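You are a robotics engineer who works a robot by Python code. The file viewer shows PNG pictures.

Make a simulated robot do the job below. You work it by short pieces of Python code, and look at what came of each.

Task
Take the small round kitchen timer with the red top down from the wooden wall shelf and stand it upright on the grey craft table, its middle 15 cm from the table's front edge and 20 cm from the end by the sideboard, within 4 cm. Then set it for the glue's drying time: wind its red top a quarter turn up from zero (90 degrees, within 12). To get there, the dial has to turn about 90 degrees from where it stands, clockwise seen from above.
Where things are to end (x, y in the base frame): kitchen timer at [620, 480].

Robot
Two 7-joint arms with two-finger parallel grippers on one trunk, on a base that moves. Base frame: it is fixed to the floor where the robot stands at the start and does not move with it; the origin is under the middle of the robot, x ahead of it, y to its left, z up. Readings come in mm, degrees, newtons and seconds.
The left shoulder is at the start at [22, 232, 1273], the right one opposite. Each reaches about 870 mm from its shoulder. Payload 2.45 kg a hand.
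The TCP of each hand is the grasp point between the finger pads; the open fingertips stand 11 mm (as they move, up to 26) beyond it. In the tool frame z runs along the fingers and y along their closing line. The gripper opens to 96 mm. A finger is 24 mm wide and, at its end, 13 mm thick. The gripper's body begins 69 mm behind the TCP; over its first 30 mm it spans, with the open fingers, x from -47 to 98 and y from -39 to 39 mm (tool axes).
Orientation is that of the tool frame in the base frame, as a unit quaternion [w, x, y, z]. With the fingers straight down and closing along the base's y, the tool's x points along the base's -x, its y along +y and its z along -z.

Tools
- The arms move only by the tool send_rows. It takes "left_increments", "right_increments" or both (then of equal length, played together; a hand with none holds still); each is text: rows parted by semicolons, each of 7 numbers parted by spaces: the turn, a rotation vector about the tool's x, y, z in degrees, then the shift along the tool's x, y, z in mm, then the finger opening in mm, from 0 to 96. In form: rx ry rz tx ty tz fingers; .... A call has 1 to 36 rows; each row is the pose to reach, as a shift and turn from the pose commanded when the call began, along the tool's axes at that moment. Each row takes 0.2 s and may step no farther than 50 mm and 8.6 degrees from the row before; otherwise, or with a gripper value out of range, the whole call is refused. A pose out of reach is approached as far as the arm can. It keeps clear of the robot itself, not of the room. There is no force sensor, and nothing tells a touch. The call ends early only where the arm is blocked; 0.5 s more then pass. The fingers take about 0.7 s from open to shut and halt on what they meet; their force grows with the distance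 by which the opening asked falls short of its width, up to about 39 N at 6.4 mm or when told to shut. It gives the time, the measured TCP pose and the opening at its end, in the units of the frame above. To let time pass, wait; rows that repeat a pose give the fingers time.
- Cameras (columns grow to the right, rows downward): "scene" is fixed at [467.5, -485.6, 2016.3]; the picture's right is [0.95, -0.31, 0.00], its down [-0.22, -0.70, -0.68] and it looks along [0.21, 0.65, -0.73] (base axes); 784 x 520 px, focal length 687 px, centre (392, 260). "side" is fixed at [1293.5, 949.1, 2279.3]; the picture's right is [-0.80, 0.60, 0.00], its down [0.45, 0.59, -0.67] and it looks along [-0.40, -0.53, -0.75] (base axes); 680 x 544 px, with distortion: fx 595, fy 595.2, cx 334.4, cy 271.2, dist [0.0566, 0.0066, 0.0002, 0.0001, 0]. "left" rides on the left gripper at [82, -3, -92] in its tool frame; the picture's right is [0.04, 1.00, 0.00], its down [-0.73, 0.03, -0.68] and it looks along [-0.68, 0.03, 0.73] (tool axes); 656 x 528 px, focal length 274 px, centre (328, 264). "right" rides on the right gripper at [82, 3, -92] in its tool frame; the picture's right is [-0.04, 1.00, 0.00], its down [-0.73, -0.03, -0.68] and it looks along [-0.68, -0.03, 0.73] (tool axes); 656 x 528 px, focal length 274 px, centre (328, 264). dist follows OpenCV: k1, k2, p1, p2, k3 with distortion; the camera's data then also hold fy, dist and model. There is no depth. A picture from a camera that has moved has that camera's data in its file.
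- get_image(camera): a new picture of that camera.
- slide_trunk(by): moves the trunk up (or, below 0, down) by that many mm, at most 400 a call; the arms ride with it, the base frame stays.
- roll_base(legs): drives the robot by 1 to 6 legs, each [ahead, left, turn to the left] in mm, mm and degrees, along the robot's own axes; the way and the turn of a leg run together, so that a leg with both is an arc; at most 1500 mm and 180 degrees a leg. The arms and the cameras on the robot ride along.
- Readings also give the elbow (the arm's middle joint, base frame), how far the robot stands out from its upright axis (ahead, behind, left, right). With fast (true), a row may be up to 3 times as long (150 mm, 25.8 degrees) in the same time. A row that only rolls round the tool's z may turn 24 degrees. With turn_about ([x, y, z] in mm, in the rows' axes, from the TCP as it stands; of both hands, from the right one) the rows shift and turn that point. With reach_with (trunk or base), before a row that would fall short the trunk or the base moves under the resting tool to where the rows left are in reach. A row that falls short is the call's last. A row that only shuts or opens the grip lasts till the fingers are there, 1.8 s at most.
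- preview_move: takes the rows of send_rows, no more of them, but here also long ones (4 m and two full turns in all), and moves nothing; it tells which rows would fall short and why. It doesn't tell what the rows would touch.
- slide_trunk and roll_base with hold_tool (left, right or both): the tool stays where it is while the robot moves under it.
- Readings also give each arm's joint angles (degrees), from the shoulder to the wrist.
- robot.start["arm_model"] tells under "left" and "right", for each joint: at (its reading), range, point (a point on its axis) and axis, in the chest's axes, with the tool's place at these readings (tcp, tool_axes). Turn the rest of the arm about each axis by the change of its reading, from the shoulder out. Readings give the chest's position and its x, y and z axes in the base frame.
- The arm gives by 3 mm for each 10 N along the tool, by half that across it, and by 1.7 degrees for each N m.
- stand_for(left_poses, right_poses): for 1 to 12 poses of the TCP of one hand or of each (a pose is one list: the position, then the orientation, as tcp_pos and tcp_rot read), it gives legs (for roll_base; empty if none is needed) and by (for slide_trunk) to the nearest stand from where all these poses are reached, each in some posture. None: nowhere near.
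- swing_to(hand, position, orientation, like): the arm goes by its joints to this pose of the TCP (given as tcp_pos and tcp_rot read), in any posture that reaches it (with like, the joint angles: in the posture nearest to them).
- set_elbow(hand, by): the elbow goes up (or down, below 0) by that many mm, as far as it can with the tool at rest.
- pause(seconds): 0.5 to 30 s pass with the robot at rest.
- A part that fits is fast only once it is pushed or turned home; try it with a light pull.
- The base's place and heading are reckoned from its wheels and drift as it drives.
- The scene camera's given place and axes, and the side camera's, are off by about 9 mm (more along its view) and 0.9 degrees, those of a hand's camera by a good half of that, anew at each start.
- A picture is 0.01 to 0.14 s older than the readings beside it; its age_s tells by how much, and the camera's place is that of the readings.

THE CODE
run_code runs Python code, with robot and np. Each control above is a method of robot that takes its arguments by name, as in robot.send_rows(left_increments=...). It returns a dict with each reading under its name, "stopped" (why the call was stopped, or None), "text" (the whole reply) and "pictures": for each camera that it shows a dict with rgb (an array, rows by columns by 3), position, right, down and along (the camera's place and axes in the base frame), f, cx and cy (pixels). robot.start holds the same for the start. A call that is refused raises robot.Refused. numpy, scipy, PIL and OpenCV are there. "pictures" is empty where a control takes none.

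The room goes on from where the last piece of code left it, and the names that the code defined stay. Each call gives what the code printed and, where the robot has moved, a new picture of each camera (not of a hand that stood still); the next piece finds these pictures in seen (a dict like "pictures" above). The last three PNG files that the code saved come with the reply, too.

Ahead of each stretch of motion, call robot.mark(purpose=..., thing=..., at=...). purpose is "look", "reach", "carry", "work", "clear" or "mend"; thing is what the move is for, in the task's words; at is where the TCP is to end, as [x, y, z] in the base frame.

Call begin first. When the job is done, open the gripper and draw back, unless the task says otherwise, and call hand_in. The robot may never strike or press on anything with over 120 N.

Request:
begin()

```text
The code runs in /workdir/runs/start0.
time: 0.0
left_tcp_pos: [338.3, 181.2, 1538.7]
left_tcp_rot: [0.001, 0.0, 1.0, -0.001]
left_grip_width: 96.1
left_joint angles: [168.0, 22.6, -128.8, 72.1, -26.6, 115.2, -141.3]
left_elbow: [110.7, 341.6, 1586.6]
right_tcp_pos: [298.2, -96.2, 1492.6]
right_tcp_rot: [0.0, 0.0, 1.0, 0.001]
right_grip_width: 96.2
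right_joint angles: [147.7, 26.0, -89.5, 85.9, -36.7, 115.1, -107.0]
right_elbow: [196.2, -355.1, 1545.0]
trunk travel left (down, up): [-440.0, 127.0]
robot x, y, heading: [-1.9, 1.0, 0.1]
stands out: [392.0, 314.0, 425.0, 422.0]
chest position: [4.1, -0.2, 1273.4]
chest axes: [[0.9999, 0.0, -0.0112], [0.0, 1.0, -0.0002], [0.0112, 0.0002, 0.9999]]
at 0 s; pictures: scene, right, left, side
```

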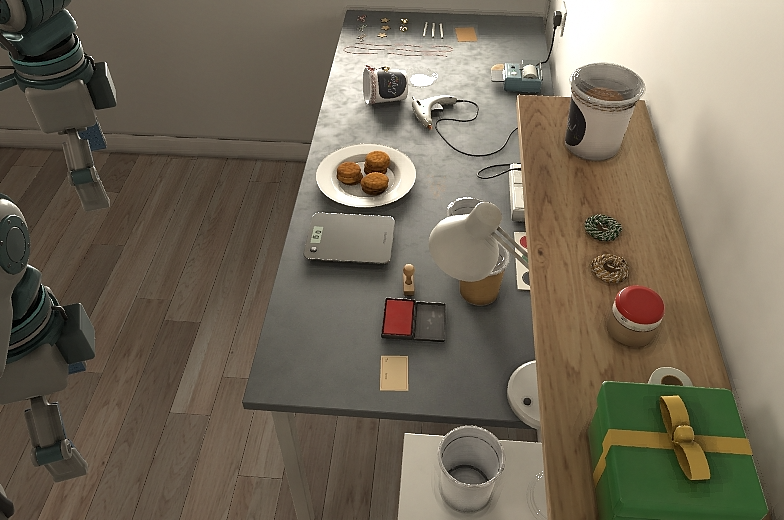

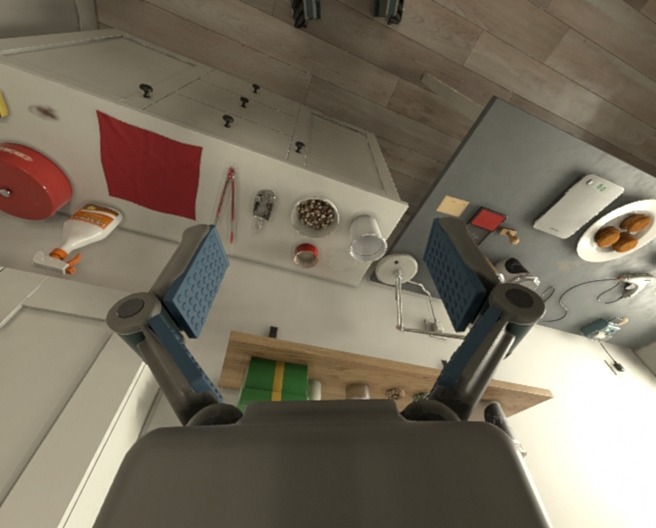

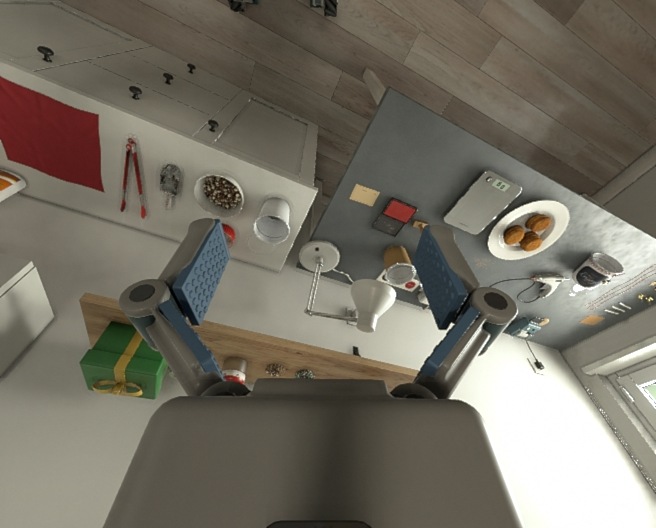

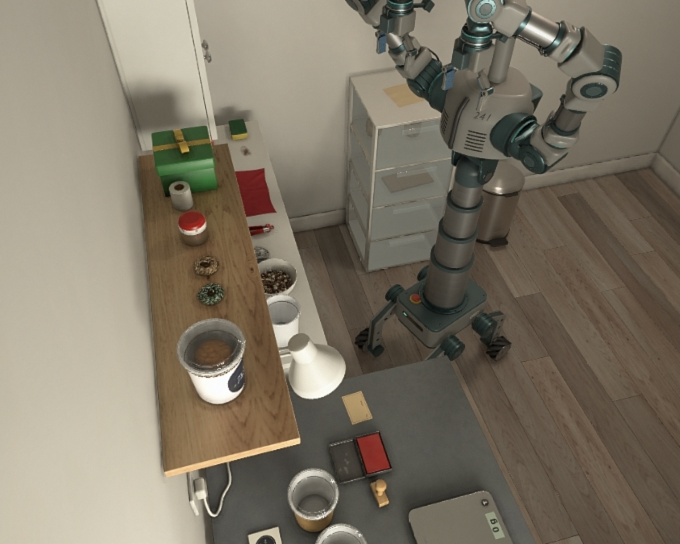

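```python
from PIL import Image
import cv2, json
S=robot.start
print(S.keys())
for k,v in S['pictures'].items():
    print(k,{a:(b if a!='rgb' else b.shape) for a,b in v.items()})
print(S['arm_model'])
print(S['text'])
def crop(p,box,scale,name):
    im=Image.fromarray(p['rgb']).crop(box)
    im=im.resize((im.width*scale,im.height*scale),Image.BICUBIC); im.save(name)
P0=S['pictures']
crop(P0['scene'],(570,240,730,420),6,'a.png')
crop(P0['side'],(140,150,260,320),6,'b.png')
crop(P0['left'],(170,300,350,420),6,'c.png')
```

```text
dict_keys(['stopped', 'text', 'time', 'left_tcp_pos', 'left_tcp_rot', 'left_grip_width', 'left_joint angles', 'left_elbow', 'right_tcp_pos', 'right_tcp_rot', 'right_grip_width', 'right_joint angles', 'right_elbow', 'trunk travel left (down, up)', 'robot x, y, heading', 'stands out', 'chest position', 'chest axes', 'pictures', 'arm_model'])
scene {'position': array([ 467.5, -485.6, 2016.3]), 'right': array([ 0.9521, -0.3057,  0.    ]), 'down': array([-0.2233, -0.6956, -0.6829]), 'along': array([ 0.2087,  0.6502, -0.7305]), 'f': 687.0, 'cx': 392.0, 'cy': 260.0, 'age_s': 0.048, 'rgb': (520, 784, 3)}
right {'position': array([ 217.4,  -94.4, 1584.5]), 'right': array([0.0403, 0.9992, 0.0015]), 'down': array([ 0.7331, -0.0307,  0.6794]), 'along': array([ 0.6789, -0.0263, -0.7338]), 'f': 274.4, 'cx': 328.0, 'cy': 264.0, 'age_s': 0.045, 'rgb': (528, 656, 3)}
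left {'position': array([ 257.4,  176.5, 1630.7]), 'right': array([-0.0409,  0.9992, -0.001 ]), 'down': array([0.7345, 0.0308, 0.6779]), 'along': array([ 0.6774,  0.0269, -0.7352]), 'f': 274.4, 'cx': 328.0, 'cy': 264.0, 'age_s': 0.029, 'rgb': (528, 656, 3)}
side {'position': array([1293.5,  949.1, 2279.3]), 'right': array([-0.7963,  0.6049,  0.    ]), 'down': array([ 0.4516,  0.5945, -0.6653]), 'along': array([-0.4024, -0.5298, -0.7466]), 'f': 595.0, 'cx': 334.4, 'cy': 271.2, 'fy': 595.2, 'dist': array([0.0566, 0.0066, 0.0002, 0.0001, 0.    ]), 'model': 'radial', 'age_s': 0.035, 'rgb': (544, 680, 3)}
{'left': {'at': [168.02, 22.59, -128.81, 72.06, -26.57, 115.19, -141.26], 'range': [[-66.0, 170.0], [-23.0, 147.0], [-147.0, 147.0], [2.0, 144.0], [-164.0, 164.0], [-115.0, 115.0], [-172.0, 172.0]], 'point': [[16.7, 161.1, 1.3], [16.7, 232.1, 1.3], [36.2, 271.6, 94.3], [102.3, 342.0, 316.4], [172.4, 302.4, 385.1], [323.3, 180.5, 478.7], [324.0, 180.5, 423.8]], 'axis': [[0.0, -1.0, -0.0002], [-0.9787, -0.0001, 0.2052], [-0.1894, -0.384, -0.9037], [0.7133, 0.5787, -0.3954], [-0.7003, 0.5663, -0.4346], [0.6256, 0.7801, 0.0083], [-0.013, -0.0002, 0.9999]], 'slides': [False, False, False, False, False, False, False], 'tcp': [326.0, 180.5, 272.2], 'tool_axes': [[-0.9999, -0.0001, -0.013], [-0.0002, 1.0, 0.0002], [0.013, 0.0002, -0.9999]]}, 'right': {'at': [147.68, 26.05, -89.47, 85.85, -36.68, 115.15, -107.05], 'range': [[-66.0, 170.0], [-23.0, 147.0], [-147.0, 147.0], [2.0, 144.0], [-164.0, 164.0], [-115.0, 115.0], [-172.0, 172.0]], 'point': [[16.7, -161.7, 1.2], [16.7, -232.7, 1.2], [66.0, -277.9, 79.5], [187.8, -356.1, 273.6], [228.2, -283.8, 339.5], [284.2, -97.7, 432.3], [285.0, -97.5, 377.3]], 'axis': [[0.0, -1.0, -0.0002], [0.8464, 0.0001, -0.5326], [0.4785, -0.4393, 0.7603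], [-0.8485, -0.0085, 0.5291], [0.26, 0.8642, 0.4309], [-0.9558, 0.2938, -0.0124], [0.0138, 0.0026, -0.9999]], 'slides': [False, False, False, False, False, False, False], 'tcp': [287.1, -97.1, 225.7], 'tool_axes': [[-0.9999, 0.0007, -0.0138], [0.0006, 1.0, 0.0026], [0.0138, 0.0026, -0.9999]]}}
time: 0.0
left_tcp_pos: [338.3, 181.2, 1538.7]
left_tcp_rot: [0.001, 0.0, 1.0, -0.001]
left_grip_width: 96.1
left_joint angles: [168.0, 22.6, -128.8, 72.1, -26.6, 115.2, -141.3]
left_elbow: [110.7, 341.6, 1586.6]
right_tcp_pos: [298.2, -96.2, 1492.6]
right_tcp_rot: [0.0, 0.0, 1.0, 0.001]
right_grip_width: 96.2
right_joint angles: [147.7, 26.0, -89.5, 85.9, -36.7, 115.1, -107.0]
right_elbow: [196.2, -355.1, 1545.0]
trunk travel left (down, up): [-440.0, 127.0]
robot x, y, heading: [-1.9, 1.0, 0.1]
stands out: [392.0, 314.0, 425.0, 422.0]
chest position: [4.1, -0.2, 1273.4]
chest axes: [[0.9999, 0.0, -0.0112], [0.0, 1.0, -0.0002], [0.0112, 0.0002, 0.9999]]
at 0 s; pictures: a.png, b.png, c.png
```

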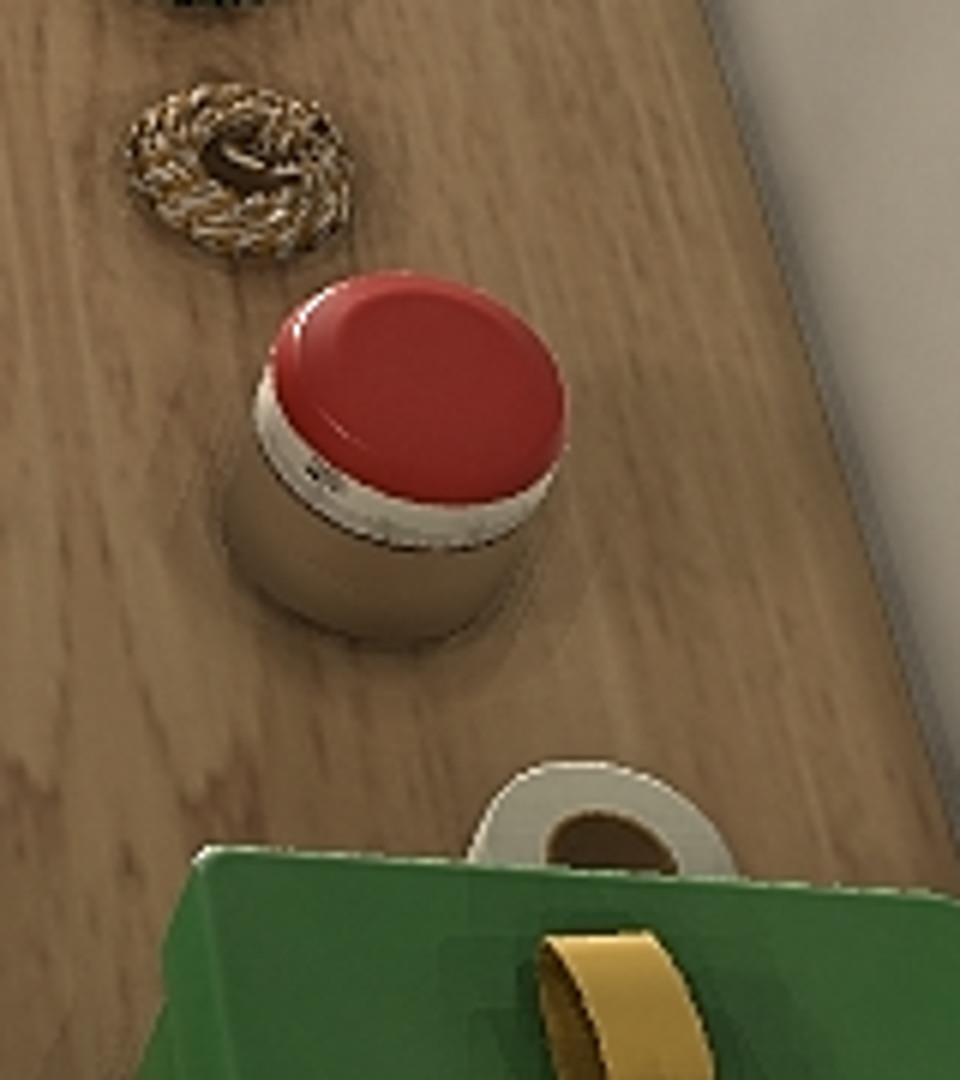

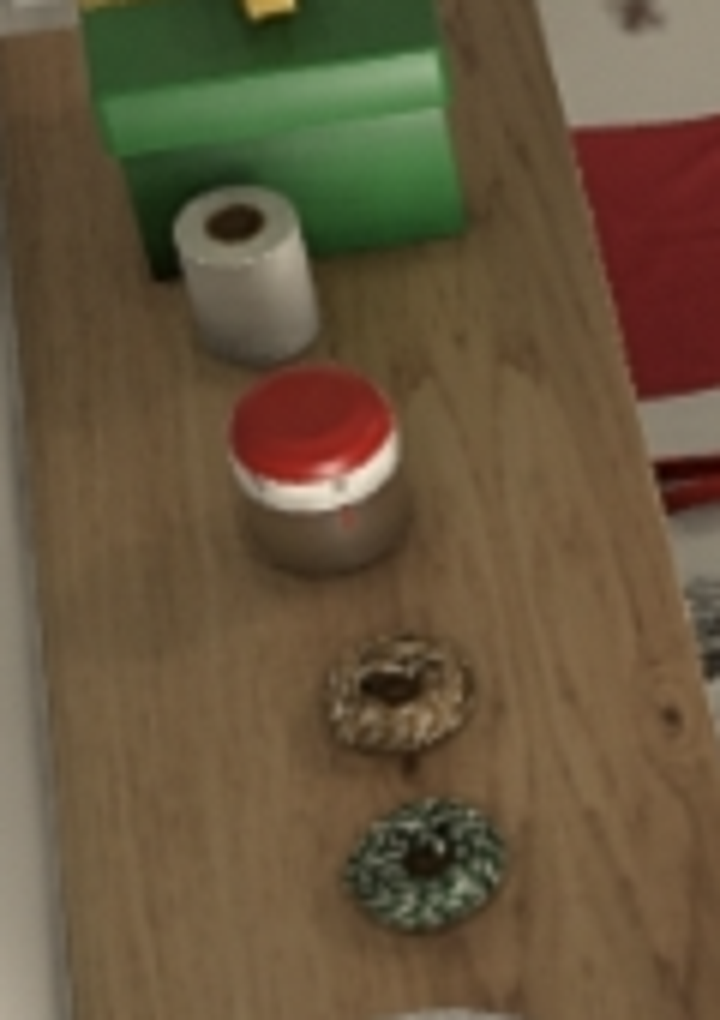

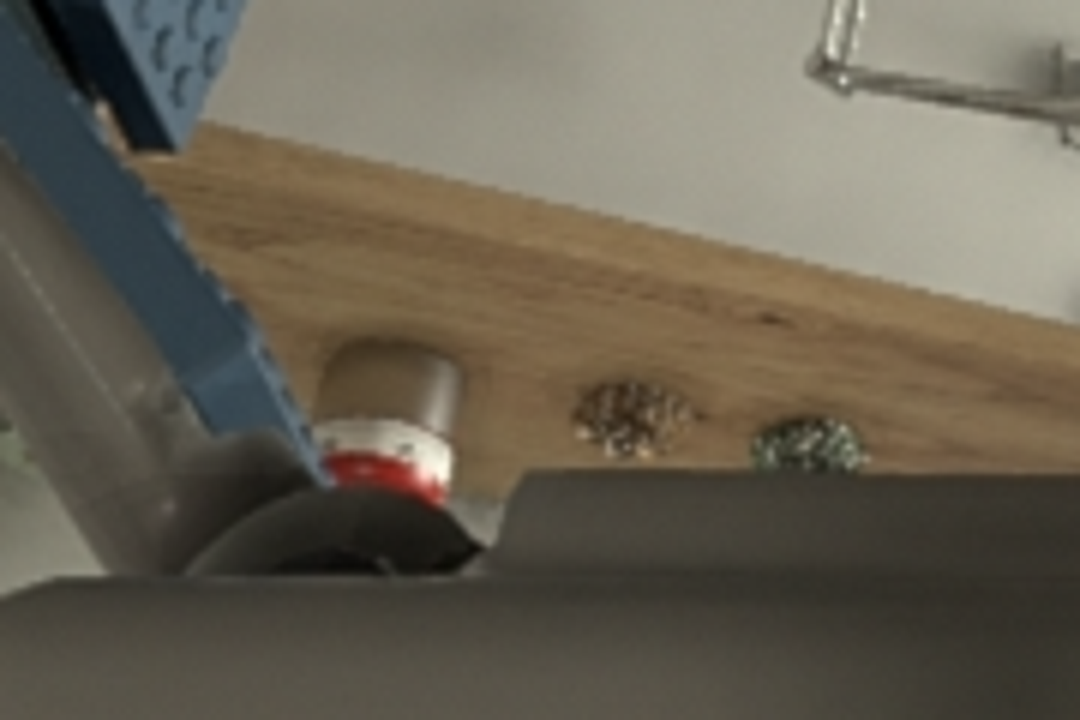

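```python
def ray(p,u,v):
    f=p['f']; fy=p.get('fy',f)
    if 'dist' in p:
        K=np.array([[f,0,p['cx']],[0,fy,p['cy']],[0,0,1]])
        x,y=cv2.undistortPoints(np.array([[[u,v]]],float),K,np.array(p['dist']))[0,0]
    else:
        x,y=(u-p['cx'])/f,(v-p['cy'])/fy
    d=x*p['right']+y*p['down']+p['along']
    return np.array(p['position'],float),d/np.linalg.norm(d)
def proj(p,X):
    X=np.atleast_2d(X)-p['position']
    z=X@p['along']; x=X@p['right']/z; y=X@p['down']/z
    if 'dist' in p:
        k1,k2,p1,p2,k3=p['dist']; r2=x*x+y*y; s=1+k1*r2+k2*r2**2+k3*r2**3
        x,y=x*s+2*p1*x*y+p2*(r2+2*x*x), y*s+p1*(r2+2*y*y)+2*p2*x*y
    return np.c_[p['f']*x+p['cx'],p.get('fy',p['f'])*y+p['cy']]
def tri(obs):
    A=np.zeros((3,3));b=np.zeros(3);R=[]
    for p,u,v in obs:
        o,d=ray(p,u,v);M=np.eye(3)-np.outer(d,d);A+=M;b+=M@o;R.append((o,d))
    X=np.linalg.solve(A,b)
    return X.round(1),[round(float(np.linalg.norm(np.cross(X-o,d))),1) for o,d in R]
def onz(p,u,v,z):
    o,d=ray(p,u,v);return (o+d*(z-o[2])/d[2]).round(1)
sc,sd,L,R=P0['scene'],P0['side'],P0['left'],P0['right']
print('timer top',tri([(sc,570+432/6,240+378/6),(sd,140+312/6,150+410/6)]))
print('twine',tri([(sc,610,268),(sd,206.5,265.5),(L,275.5,369.5)]))
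print('green twine',tri([(sc,603,227),(sd,211,294),(L,305,375)]))
print('shelf corner front',tri([(sc,517,95.5),(sd,299,439)]))
print('shelf corner back',tri([(sc,645,97.5),(sd,164,471)]))
print('table corner',tri([(sc,244,403),(sd,451,358),(L,389,88),(R,495,96)]))
print('card',tri([(sc,394,373),(sd,357,407),(L,364,195),(R,452,206)]))
print('red pad',tri([(sc,399,316),(sd,375,452),(L,400,211),(R,488,219)]))
print('roll',tri([(sc,672,383),(sd,179,187)]))
for n,box in (('scene',(230,180,570,520)),('side',(230,280,570,544)),('left',(290,60,590,360))):
    crop(P0[n],box,3,n+'.png')
```

```text
timer top (array([ 945.8,  -48.9, 1334.2]), [0.9, 0.9])
twine (array([ 975.2,   58.8, 1281. ]), [1.6, 5.2, 5.1])
green twine (array([1008. ,  137.7, 1280.1]), [0.8, 5.4, 5.6])
shelf corner front (array([1044. ,  517.9, 1268. ]), [2.1, 2.1])
shelf corner back (array([1264.8,  427.4, 1276.3]), [1.0, 1.0])
table corner (array([403.3, 351.1, 740.9]), [2.1, 8.8, 4.0, 4.2])
card (array([731.4, 318.2, 750.9]), [1.6, 1.9, 4.2, 2.6])
red pad (array([783.8, 455.4, 763.7]), [2.7, 2.1, 4.5, 3.5])
roll (array([ 916.3, -165.4, 1333.2]), [2.8, 2.8])
at 0 s; pictures: scene.png, side.png, left.png
```

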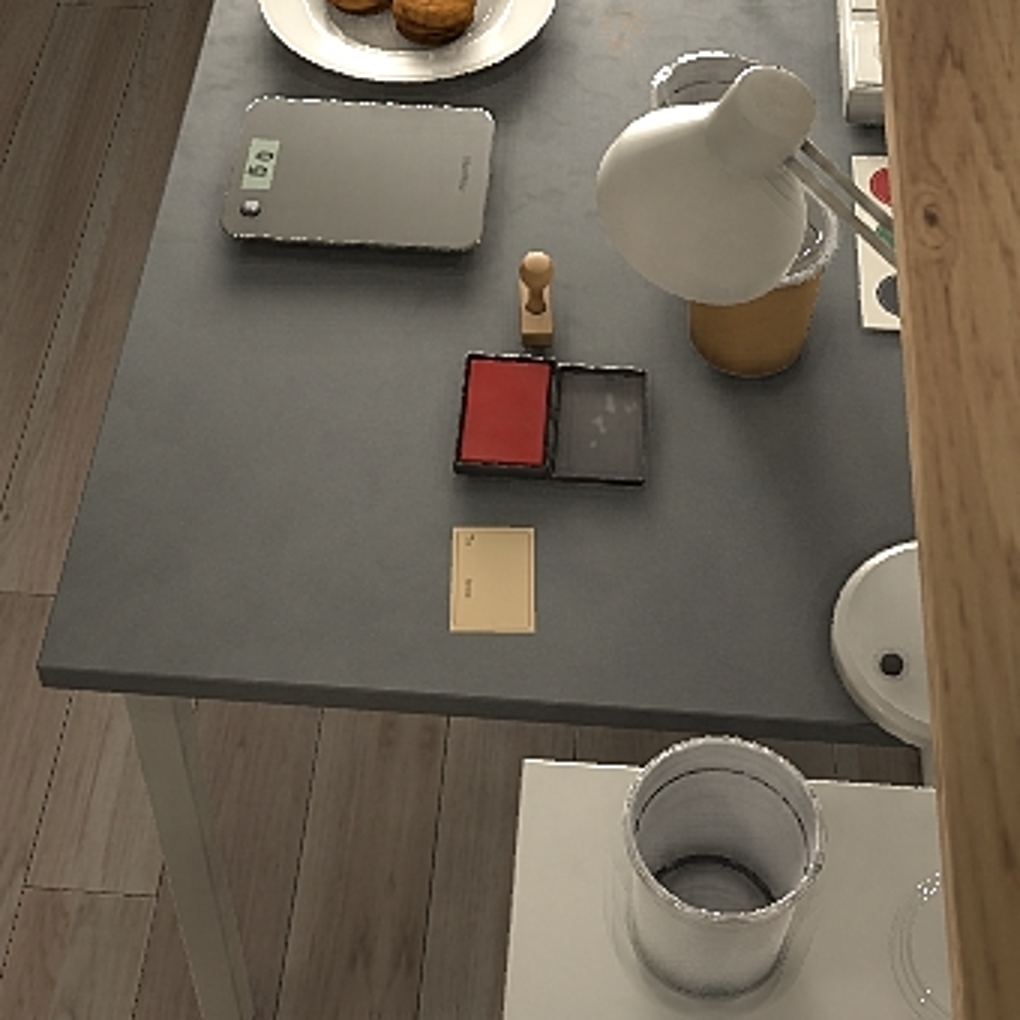

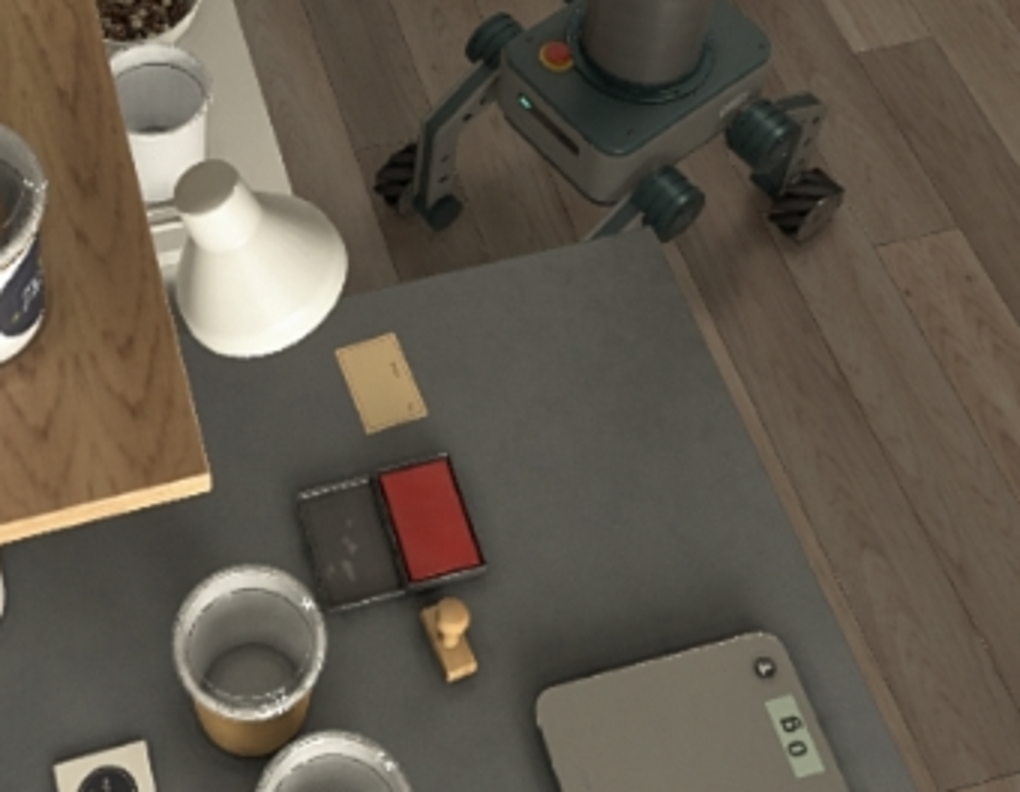

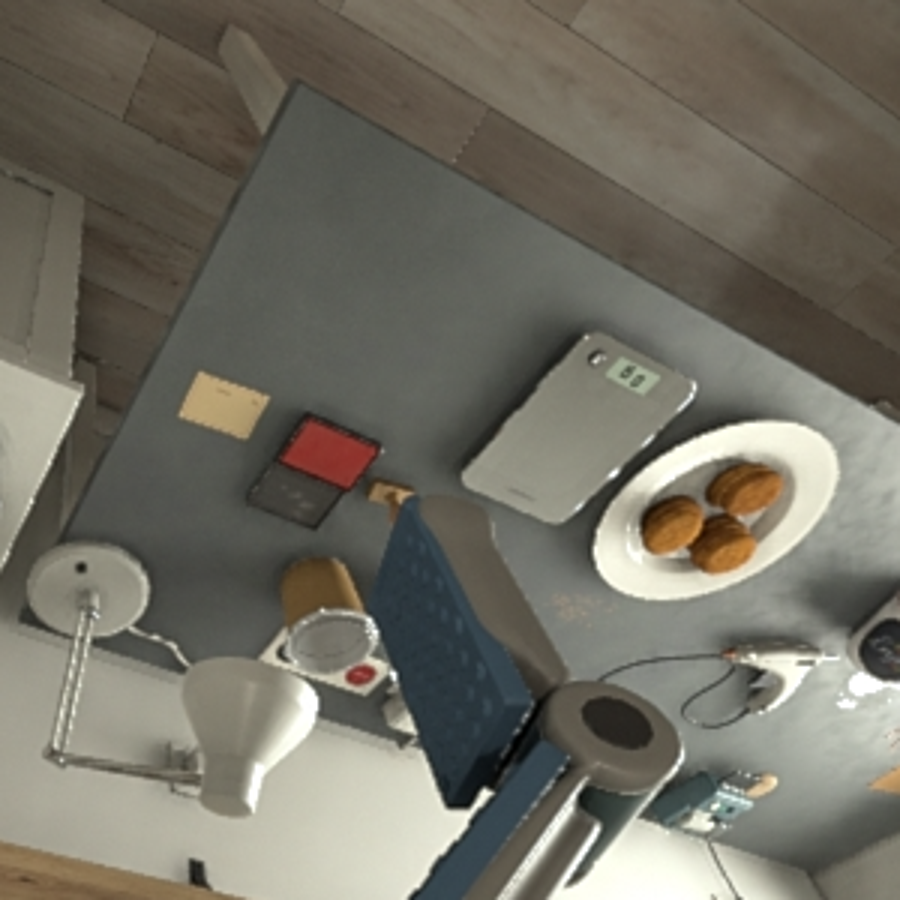

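```python
crop(P0['scene'],(0,0,200,520),3,'a.png')
crop(P0['side'],(220,0,640,400),3,'b.png')
crop(P0['right'],(180,0,560,300),3,'c.png')
```

```text
at 0 s; pictures: a.png, b.png, c.png
```

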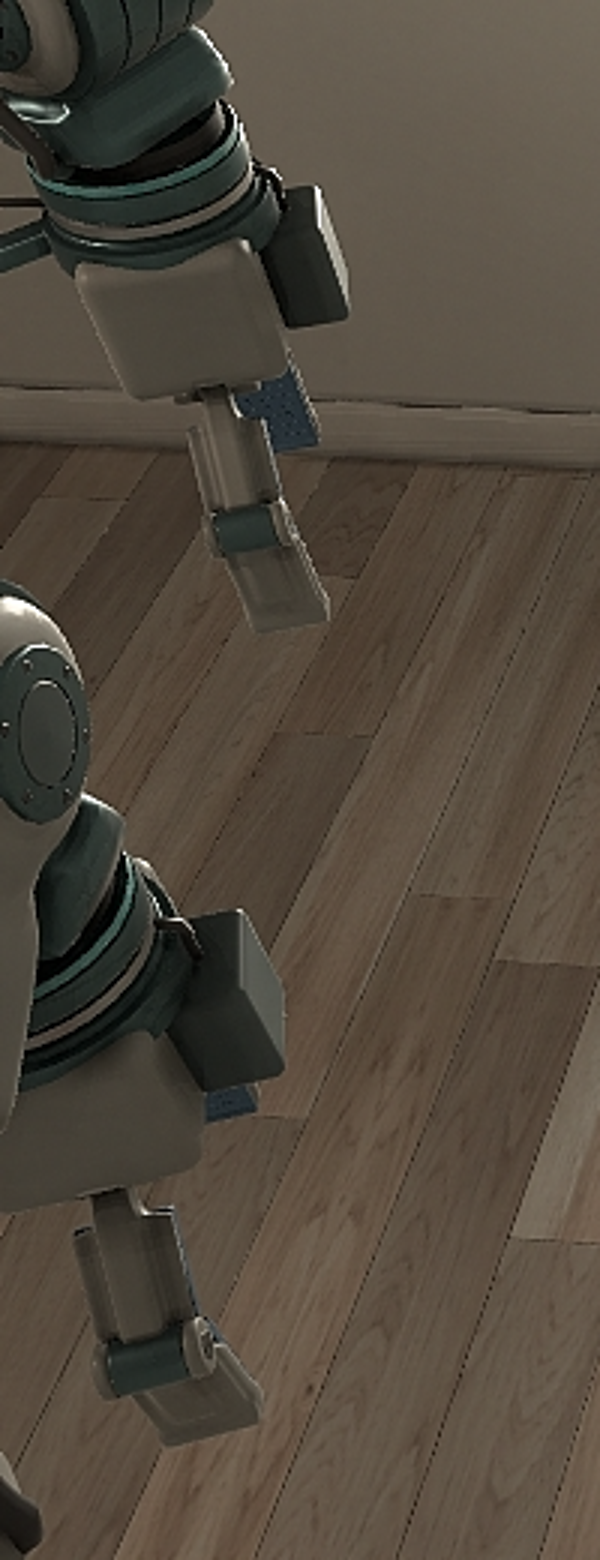

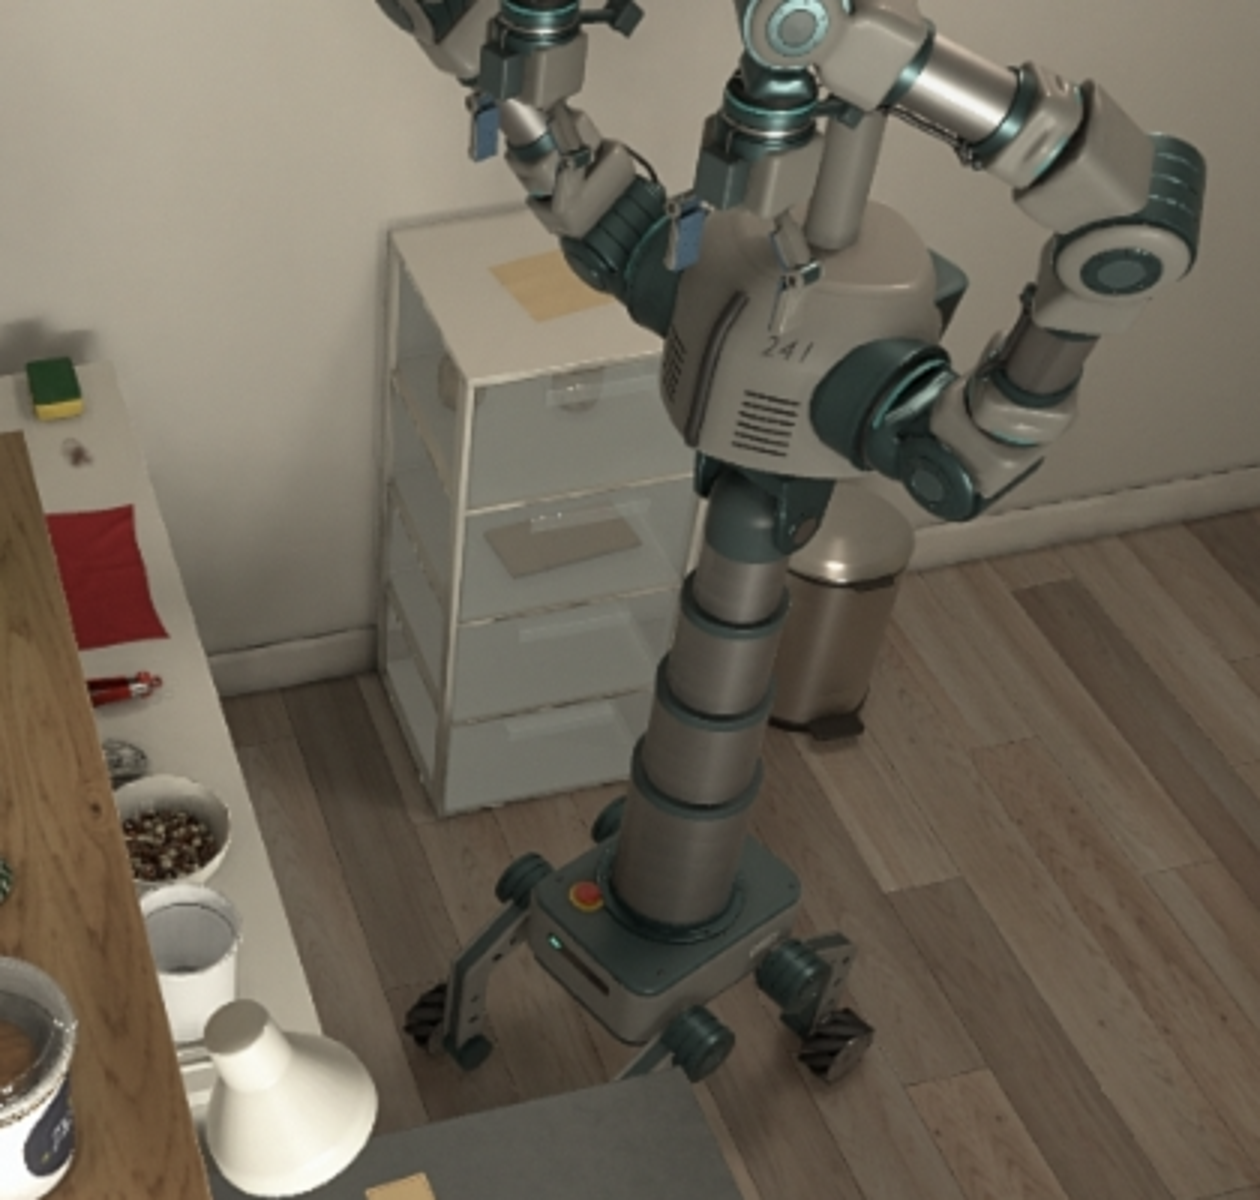

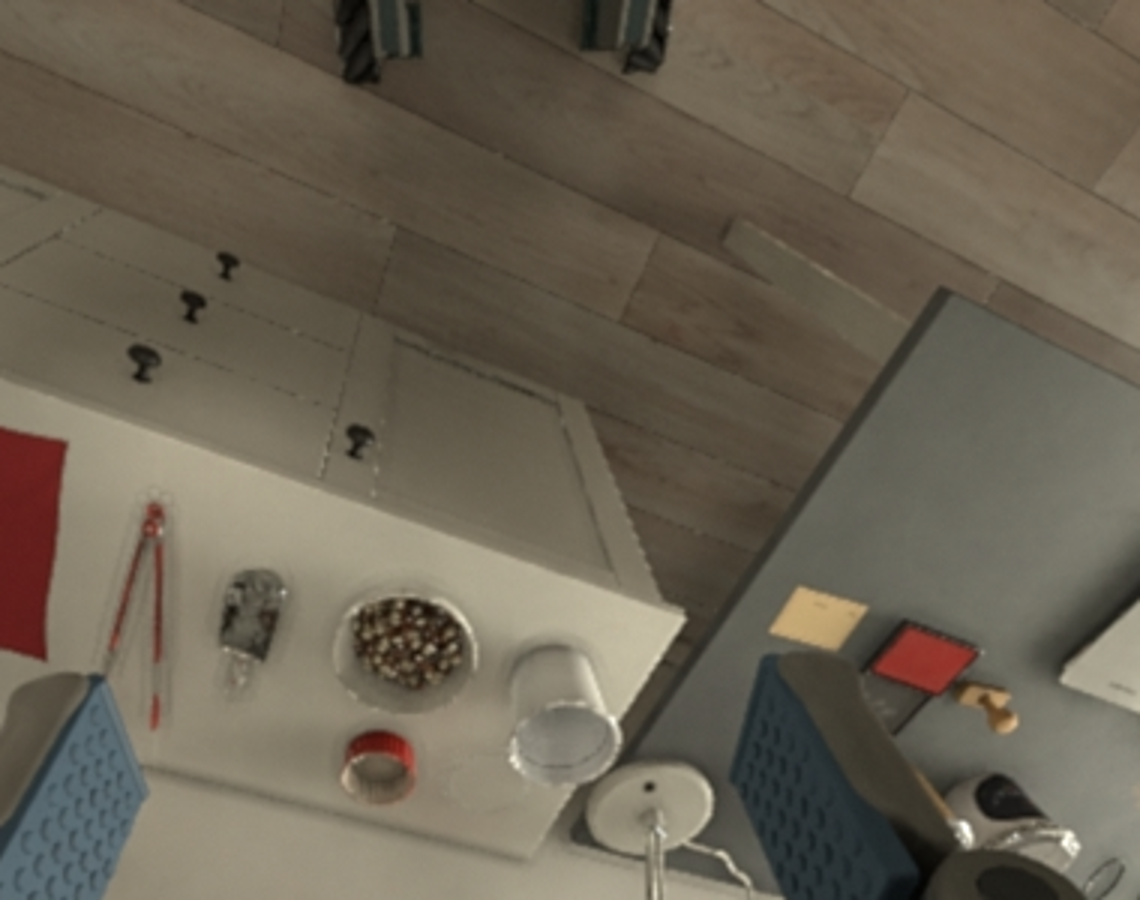

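```python
from scipy.spatial.transform import Rotation as Rot
from scipy.optimize import least_squares
def c3(x0,y0,u,v,s=3): return (x0+u/s, y0+v/s)
a=lambda u,v:c3(230,180,u,v); b=lambda u,v:c3(230,280,u,v); l=lambda u,v:c3(290,60,u,v); r=lambda u,v:c3(180,0,u,v)
pts={
'tcorner':{'scene':a(39,664),'side':b(653,227),'left':l(299,82),'right':r(949,289)},
'card1':{'scene':a(450,632),'side':b(394,333),'left':l(199,371),'right':r(800,586)},
'card2':{'scene':a(535,633),'side':b(335,350),'left':l(179,415),'right':r(769,632)},
'card3':{'scene':a(534,528),'side':b(368,433),'left':l(247,439)},
'card4':{'scene':a(453,527),'side':b(428,415),'left':l(270,396),'right':r(868,605)},
'pad':{'scene':a(505,412),'side':b(431,519),'left':l(329,453),'right':r(924,659)},
'btn':{'scene':a(250,207),'side':b(765,667),'left':l(597,357)},
'lcd':{'scene':a(260,164),'side':b(794,736),'left':l(632,375)},
'knob':{'scene':a(536,269),'side':b(451,615),'right':r(1004,720)},
'sbcorner':{'scene':a(524,759),'left':l(82,387),'right':r(685,611)},
'lampsw':{'scene':a(892,663),'left':l(81,567),'right':r(650,787)},
'twine':{'scene':(570+240/6,240+168/6),'side':(140+398/6,150+693/6),'left':(170+632/6,300+417/6)},
'gtwine':{'scene':(603.5,227.5),'side':(140+426/6,150+864/6),'left':(170+808/6,300+450/6)},
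'knot':{'scene':a(931,215),'side':(140+671/6,150+716/6),'left':(170+771/6,300+317/6)},
'shF':{'scene':(517,95.5),'side':b(210,474)},
'ttop':{'scene':(570+436/6,240+375/6),'side':(140+312/6,150+410/6)},
}
def adj(p,d):
    q=dict(p); Rm=Rot.from_rotvec(np.radians(d[3:6])).as_matrix()
    q['position']=p['position']+d[:3]
    for k in('right','down','along'): q[k]=Rm@p[k]
    return q
names=['scene','side','left','right']
X0=np.array([tri([(P0[c],*uv) for c,uv in o.items()])[0] for o in pts.values()])
def res(x):
    cams={n:adj(P0[n],x[6*i:6*i+6]) for i,n in enumerate(names)}
    X=x[24:].reshape(-1,3); out=[]
    for Xi,o in zip(X,pts.values()):
        for c,uv in o.items(): out+=list((proj(cams[c],Xi)[0]-uv)/0.5)
    for i,n in enumerate(names):
        s=(6,0.55) if i<2 else (3.5,0.33)
        out+=list(x[6*i:6*i+3]/s[0])+list(x[6*i+3:6*i+6]/s[1])
    return np.array(out)
sol=least_squares(res,np.r_[np.zeros(24),X0.ravel()],loss='soft_l1')
print(sol.x[:24].reshape(4,6).round(2), np.abs(sol.fun).max(), sol.fun.std())
CA={n:adj(P0[n],sol.x[6*i:6*i+6]) for i,n in enumerate(names)}
XB=dict(zip(pts,sol.x[24:].reshape(-1,3).round(1)))
for k,v in XB.items(): print(k,v)
zt=XB['card1'][2]
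e1=onz(CA['scene'],346,10,zt); e2=onz(CA['scene'],*a(915,724),zt); c0=onz(CA['scene'],*a(39,664),zt)
print(c0,e1,e2,np.degrees(np.arctan2(*(e1-c0)[[1,0]])),np.degrees(np.arctan2(*(e2-c0)[[1,0]])))
print('leg',onz(CA['right'],*r(738,217),0),onz(CA['right'],*r(724,243),0),onz(CA['left'],*l(232,24),0))
print('sb foot',onz(CA['right'],*r(584,402),0),onz(CA['right'],*r(0,165),0))
print('wheels',onz(CA['right'],*r(345,80),50),onz(CA['right'],*r(662,70),50))
print('lamp top',tri([(CA['scene'],*a(775,105)),(CA['side'],*b(205,188))]))
print('lamp rim',tri([(CA['scene'],*a(700,210)),(CA['side'],*b(262,275))]))
print('knob sb',tri([(CA['right'],*r(360,437)),(CA['left'],213,124)]))
```

```text
[[-1.27 -3.76 -0.33  0.13 -0.16 -0.  ]
 [-0.8   1.71 -2.1   0.12 -0.08  0.1 ]
 [-0.88 -0.6   2.09 -0.08 -0.03 -0.24]
 [ 1.72  1.18 -1.05  0.    0.07  0.06]] 1.6632740666947257 0.4630781835578145
tcorner [405.4 350.1 745.3]
card1 [691.7 287.7 746.6]
card2 [749.2 268.1 747. ]
card3 [777.6 354.8 746.7]
card4 [720.5 374.3 745.8]
pad [788.3 457.3 757.8]
btn [649.6 726.  766. ]
lcd [670.5 777.2 762.7]
knob [844.1 548.2 809.1]
sbcorner [702.  156.4 779.3]
lampsw [972.7 155.2 769. ]
twine [ 977.7   58.  1279.3]
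gtwine [1011.3  136.6 1278.7]
knot [ 899.4  123.9 1272.8]
shF [1045.5  521.2 1268.2]
ttop [ 950.5  -46.7 1330.6]
[406.  350.3 746.6] [1069.1 1960.1  746.6] [976.  117.8 746.6] 67.61252582991423 -22.190288896122546
leg [454.1 368.5   0. ] [488.4 352.9   0. ] [454.9 371.    0. ]
sb foot [724.3 144.6   0. ] [ 342.7 -778.1   -0. ]
wheels [ 263.7 -232.2   50. ] [270.5 212.9  50. ]
lamp top (array([ 900.6,  302. , 1189.4]), [0.5, 0.5])
lamp rim (array([ 873.4,  330.9, 1081.1]), [0.1, 0.1])
knob sb (array([ 545.6, -197.7,  648.8]), [1.3, 1.3])
at 0 s; pictures: none, as the robot has not moved
```

```python
th=np.radians(-22.3); U=np.array([np.cos(th),np.sin(th),0]); V=np.array([-np.sin(th),np.cos(th),0]); Z=np.array([0,0,1.])
def Rz(d): return Rot.from_euler('z',d,degrees=True).as_matrix()
def Ry(d): return Rot.from_euler('y',d,degrees=True).as_matrix()
DOWN=np.diag([-1.,1,-1])
def tool(yaw,tilt=0): return Rz(yaw)@Ry(-tilt)@DOWN
def quat(M):
    q=Rot.from_matrix(M).as_quat(); return [float(q[3]),*map(float,q[:3])]
def mat(q): return Rot.from_quat([*q[1:],q[0]]).as_matrix()
AM=S['arm_model']
def fk(h,q):
    m=AM[h]; Rm=np.eye(3); t=np.zeros(3); pts_=[]
    for i in range(7):
        p=np.array(m['point'][i]); ax=np.array(m['axis'][i]); ax=ax/np.linalg.norm(ax)
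        pts_.append(Rm@p+t)
        Ri=Rot.from_rotvec(ax*np.radians(q[i]-m['at'][i])).as_matrix()
        t=Rm@(p-Ri@p)+t; Rm=Rm@Ri
    return Rm@np.array(m['tcp'])+t, Rm@np.array(m['tool_axes']).T, pts_
for h in('left','right'):
    best=max((np.linalg.norm(fk(h,[90,0,0,e,0,0,0])[2][5]-fk(h,[90,0,0,e,0,0,0])[2][1]),e) for e in range(2,60,2))
    print(h,best,[ (e,round(np.linalg.norm(fk(h,[90,0,0,e,0,0,0])[2][5]-fk(h,[90,0,0,e,0,0,0])[2][1]))) for e in (2,20,30,40,50,60,90)])
    print([x.round(0) for x in fk(h,[90,0,0,2,0,0,0])[2]], fk(h,[90,0,0,2,0,0,0])[:2])
for tilt in (0,15):
    poses=[[950,-47,1328,*quat(tool(-22,tilt))],[950,-47,1400,*quat(tool(-22,tilt))],[620,480,805,*quat(tool(45,tilt))],[620,480,805,*quat(tool(-45,tilt))]]
    for h in('left','right'):
        try:
            o=robot.stand_for(**{h+'_poses':poses}); print(tilt,h,o['text'] if o else o)
        except Exception as e: print(e)
```

```text
left (np.float64(662.725778558068), 10) [(2, 661), (20, 660), (30, 653), (40, 641), (50, 624), (60, 602), (90, 510)]
[array([ 17., 161.,   1.]), array([ 17., 232.,   1.]), array([120., 232.,   2.]), array([360., 232.,  33.]), array([462., 232.,   6.]), array([677., 232.,  14.]), array([732., 232.,  16.])] (array([883.82914645, 232.02231417,  21.8197063 ]), array([[ 3.73975314e-02, -3.74996235e-05,  9.99284980e-01],
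       [ 2.11302219e-04,  1.00000003e+00,  3.06818313e-05],
       [-9.99284944e-01,  1.12600348e-04,  3.73975593e-02]]))
right (np.float64(662.718666274777), 10) [(2, 661), (20, 660), (30, 653), (40, 641), (50, 624), (60, 602), (90, 510)]
[array([  17., -162.,    1.]), array([  17., -233.,    1.]), array([ 120., -233.,    1.]), array([ 360., -233.,   32.]), array([ 462., -233.,    6.]), array([ 677., -233.,   14.]), array([ 732., -233.,   16.])] (array([ 883.95638533, -232.60325183,   21.48732644]), array([[ 3.73163741e-02, -4.46399500e-05,  9.99302168e-01],
       [ 2.88875577e-04,  1.00000353e+00,  4.48204774e-05],
       [-9.99298927e-01,  2.23187267e-04,  3.73146868e-02]]))
0 left legs: [[300.0, 75.0, 0.0], [0.0, 0.0, -90.0]]
by: 0.0
0 right legs: [[375.0, 150.0, 0.0], [0.0, 0.0, 60.0]]
by: 0.0
15 left legs: [[300.0, 0.0, 0.0], [0.0, 0.0, -30.0]]
by: 100.0
15 right legs: [[300.0, 225.0, 0.0], [0.0, 0.0, 60.0]]
by: 0.0
at 0 s; pictures: scene, side
```

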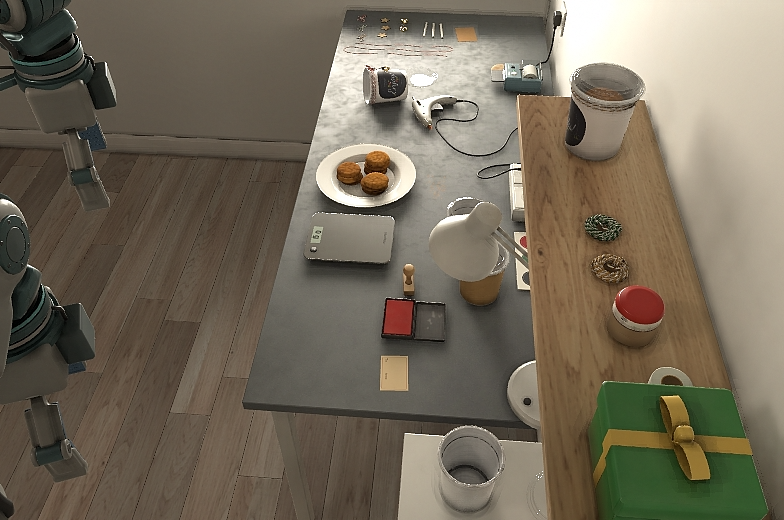

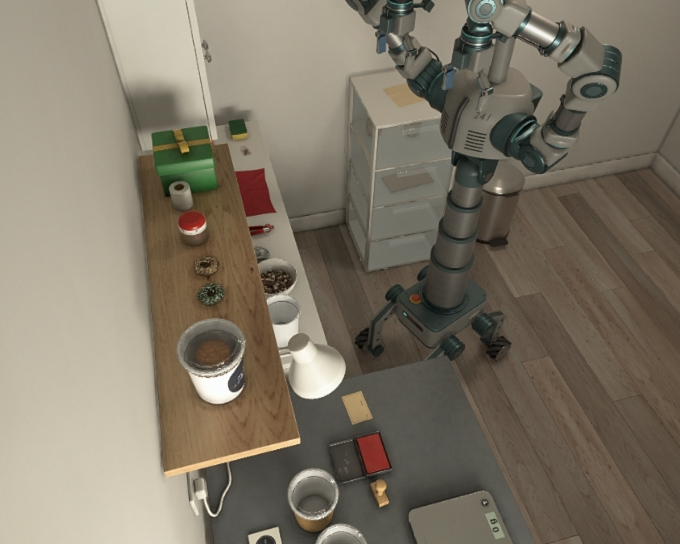

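```python
def uv(u,v,z): return u*U+v*V+z*Z
lim=np.array(AM['left']['range'])
def ik(q0,p,M,chest,Rc,h='left',w=0.02):
    pc=Rc.T@(p-chest); Mc=Rc.T@M; mid=lim.mean(1); half=(lim[:,1]-lim[:,0])/2
    def f(q):
        t,Rm,_=fk(h,q)
        return np.r_[t-pc, 200*Rot.from_matrix(Rm@Mc.T).as_rotvec(), 0.02*(q-q0), 0.5*((q-mid)/half)**3]
    s=least_squares(f,np.clip(q0,lim[:,0]+.01,lim[:,1]-.01),bounds=(lim[:,0],lim[:,1]))
    return s.x,np.linalg.norm(s.fun[:6])
from scipy.interpolate import CubicSpline, PchipInterpolator
Rc=Rz(-22.3); chest=uv(276,110,1393)
print(uv(272,110,0))
q=np.array(S['left_joint angles'])
p0=chest+Rc@np.array(AM['left']['tcp'])
way=[(p0,-22.3),(uv(800,317,1450),-22.3),(uv(897,317,1380),-22.3),(uv(897,317,1328),-22.3),(uv(880,317,1360),-22.3),(uv(690,340,1360),-15),(uv(500,500,1200),15),(uv(393,678,900),48),(uv(393,678,805),48),(uv(393,678,805),-42),(uv(393,678,950),-42)]
for (pa,ya),(pb,yb) in zip(way[:-1],way[1:]):
    for s in np.linspace(0,1,7)[1:]:
        q,e=ik(q,pa+(pb-pa)*s,tool(ya+(yb-ya)*s),chest,Rc)
    el=chest+Rc@fk('left',q)[2][3]
    print(np.round([pb@U,pb@V,pb[2]]),yb,q.round(0),round(e,1),'elbow',np.round([el@U,el@V,el[2]]))
print('wheels L',onz(CA['left'],240,11,50),onz(CA['left'],331,14,50),onz(CA['left'],229,3,50),onz(CA['left'],338,3,50))
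print('low knobs',tri([(CA['right'],*r(228,261)),(CA['left'],191,67)])[0]@np.c_[U,V,Z])
```

```text
[293.39722095  -1.43900637   0.        ]
[ 800.  317. 1450.] -22.3 [ 133.   28. -119.   71.  -53.   97. -144.] 0.0 elbow [ 532.  480. 1600.]
[ 897.  317. 1380.] -22.3 [ 116.   17. -113.   44.  -63.   98. -156.] 0.0 elbow [ 601.  418. 1529.]
[ 897.  317. 1328.] -22.3 [ 111.   21. -108.   52.  -69.   94. -152.] 0.0 elbow [ 605.  440. 1502.]
[ 880.  317. 1360.] -22.3 [ 113.   23. -105.   55.  -69.   97. -149.] 0.0 elbow [ 596.  452. 1515.]
[ 690.  340. 1360.] -15 [ 124.   51. -104.  109.  -66.   95. -116.] 0.0 elbow [ 496.  588. 1524.]
[ 500.  500. 1200.] 15 [ 111.  104. -105.  144.  -89.   97. -102.] 1.5 elbow [ 243.  682. 1366.]
[393. 678. 900.] 48 [  87.  105. -145.  104. -110.   35. -100.] 0.0 elbow [ 219.  678. 1373.]
[393. 678. 805.] 48 [  48.   80. -129.   88. -114.   10.  -79.] 0.0 elbow [ 341.  676. 1325.]
[393. 678. 805.] -42 [  51.   80. -134.   88. -115.    9. -167.] 0.0 elbow [ 345.  676. 1326.]
[393. 678. 950.] -42 [ -27.  110.  -54.  111. -114.    7. -164.] 0.0 elbow [ 353.  672. 1472.]
wheels L [ 271.3 -201.2   50. ] [266.5 185.   50. ] [ 248.2 -242.8   50. ] [231.5 212.8  50. ]
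low knobs [ 578.93333494 -211.97375709  176.5       ]
at 0 s; pictures: none, as the robot has not moved
```

```python
def show(o):
    print(o['text'])
robot.mark(purpose='reach',thing='kitchen timer',at=[950,-47,1330])
o=robot.roll_base(legs=[[282,6,-22.4]]); show(o)
P1=o['pictures']
if not o['stopped']:
    o=robot.slide_trunk(by=120); show(o)
last=o
```

```text
time: 2.5
left_tcp_pos: [654.5, -8.1, 1538.2]
left_tcp_rot: [-0.002, 0.19, 0.982, 0.0]
left_grip_width: 96.1
left_joint angles: [168.0, 22.6, -128.8, 72.1, -26.5, 115.2, -141.2]
left_elbow: [503.9, 227.3, 1587.2]
right_tcp_pos: [514.5, -250.5, 1491.8]
right_tcp_rot: [-0.001, 0.191, 0.982, 0.001]
right_grip_width: 96.2
right_joint angles: [147.6, 26.1, -89.5, 85.9, -36.7, 115.2, -107.0]
right_elbow: [325.5, -456.4, 1542.8]
trunk travel left (down, up): [-440.0, 127.0]
robot x, y, heading: [274.2, -48.3, -22.0]
stands out: [392.0, 306.0, 425.0, 422.0]
chest position: [278.4, -50.9, 1272.3]
chest axes: [[0.9274, -0.374, -0.0114], [0.374, 0.9274, -0.0003], [0.0106, -0.004, 0.9999]]
time: 4.6
left_tcp_pos: [653.6, -7.3, 1657.3]
left_tcp_rot: [-0.002, 0.19, 0.982, 0.0]
left_grip_width: 96.1
left_joint angles: [167.4, 22.4, -129.1, 71.8, -26.5, 115.1, -141.6]
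left_elbow: [500.6, 224.0, 1706.8]
right_tcp_pos: [513.6, -251.2, 1611.1]
right_tcp_rot: [-0.001, 0.191, 0.982, 0.001]
right_grip_width: 96.2
right_joint angles: [147.2, 25.9, -90.0, 85.5, -36.7, 115.1, -107.6]
right_elbow: [319.2, -450.8, 1663.0]
trunk travel left (down, up): [-560.0, 7.0]
robot x, y, heading: [274.3, -48.3, -22.0]
stands out: [392.0, 306.0, 424.0, 421.0]
chest position: [276.0, -50.3, 1391.3]
chest axes: [[0.9274, -0.374, -0.0021], [0.374, 0.9274, -0.0002], [0.002, -0.0005, 1.0]]
at 5 s; pictures: scene, right, left, side
```

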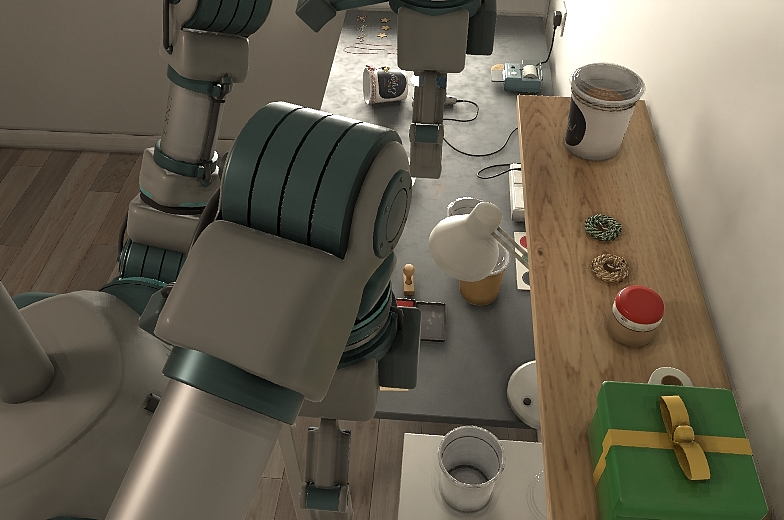

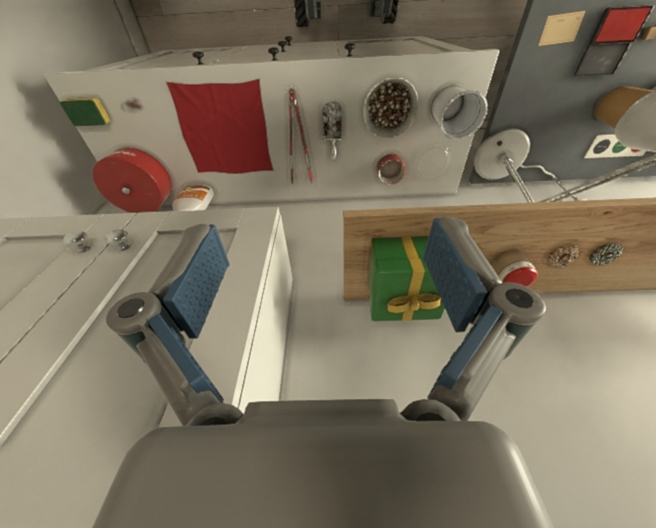

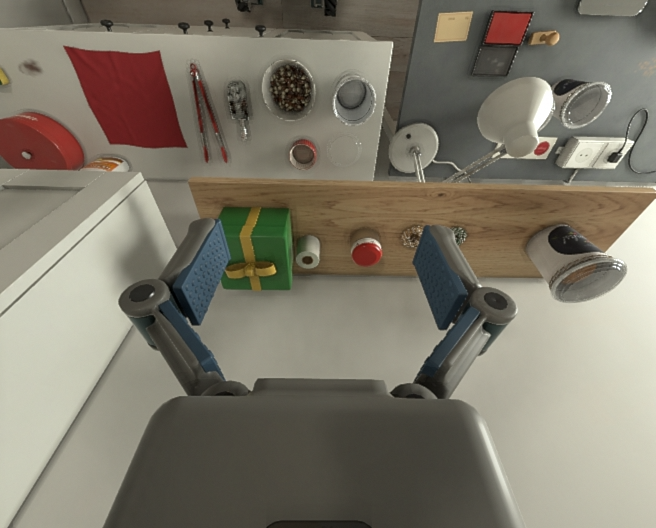

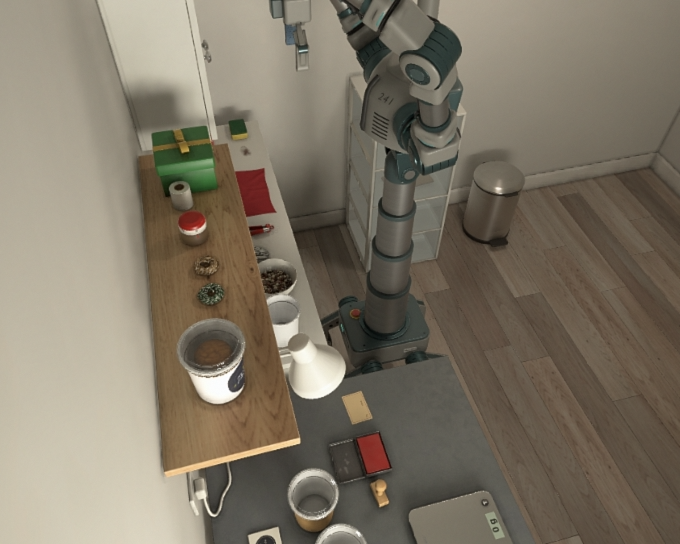

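```python
P2=dict(seen)
print(P1.keys())
for n in ('twine','gtwine','knot','ttop','card1','card2','card3','card4','pad','lampsw','sbcorner'):
    print(n,proj(P2['left'],XB[n])[0].round(1),proj(P2['right'],XB[n])[0].round(1))
crop(P2['left'],(290,190,450,300),7,'a.png')
crop(P2['left'],(370,0,570,190),5,'b.png')
if 'left' in P1: crop(P1['left'],(280,220,480,360),6,'c.png')
def rows_for(o,poses,grips,h='left',base=None):
    p0,M0=(np.array(o[h+'_tcp_pos']),mat(o[h+'_tcp_rot'])) if base is None else base
    out=[]
    for (p,M),g in zip(poses,grips):
        rv=np.degrees(Rot.from_matrix(M0.T@M).as_rotvec()); t=M0.T@(np.array(p)-p0)
        out.append(' '.join('%.2f'%x for x in (*rv,*t,g)))
    return '; '.join(out)
T0=np.array([950,-47,1330.])
pv=robot.preview_move(left_increments=rows_for(last,[(T0+[0,0,90]-40*U,tool(-22)),(T0+[0,0,40],tool(-22)),(T0,tool(-22))],[96]*3)); print(pv['text'])
```

```text
dict_keys([])
twine [407.6 239.8] [556.8 258.9]
gtwine [446.3 241.6] [598.4 258. ]
knot [435.  198.5] [599.9 216.6]
ttop [359.4 258.9] [513.7 283.1]
card1 [435.   19.5] [543.3  22.6]
card2 [429.8  47.8] [533.8  51.7]
card3 [461.7  46.7] [568.6  47.2]
card4 [468.5  18.5] [579.9  17.8]
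pad [501.9  35.9] [615.6  32. ]
lampsw [404.3 140.2] [496.  147.1]
sbcorner [390.   45.8] [494.9  54.3]
every row is in reach
at 5 s; pictures: scene, side, a.png, b.png
```

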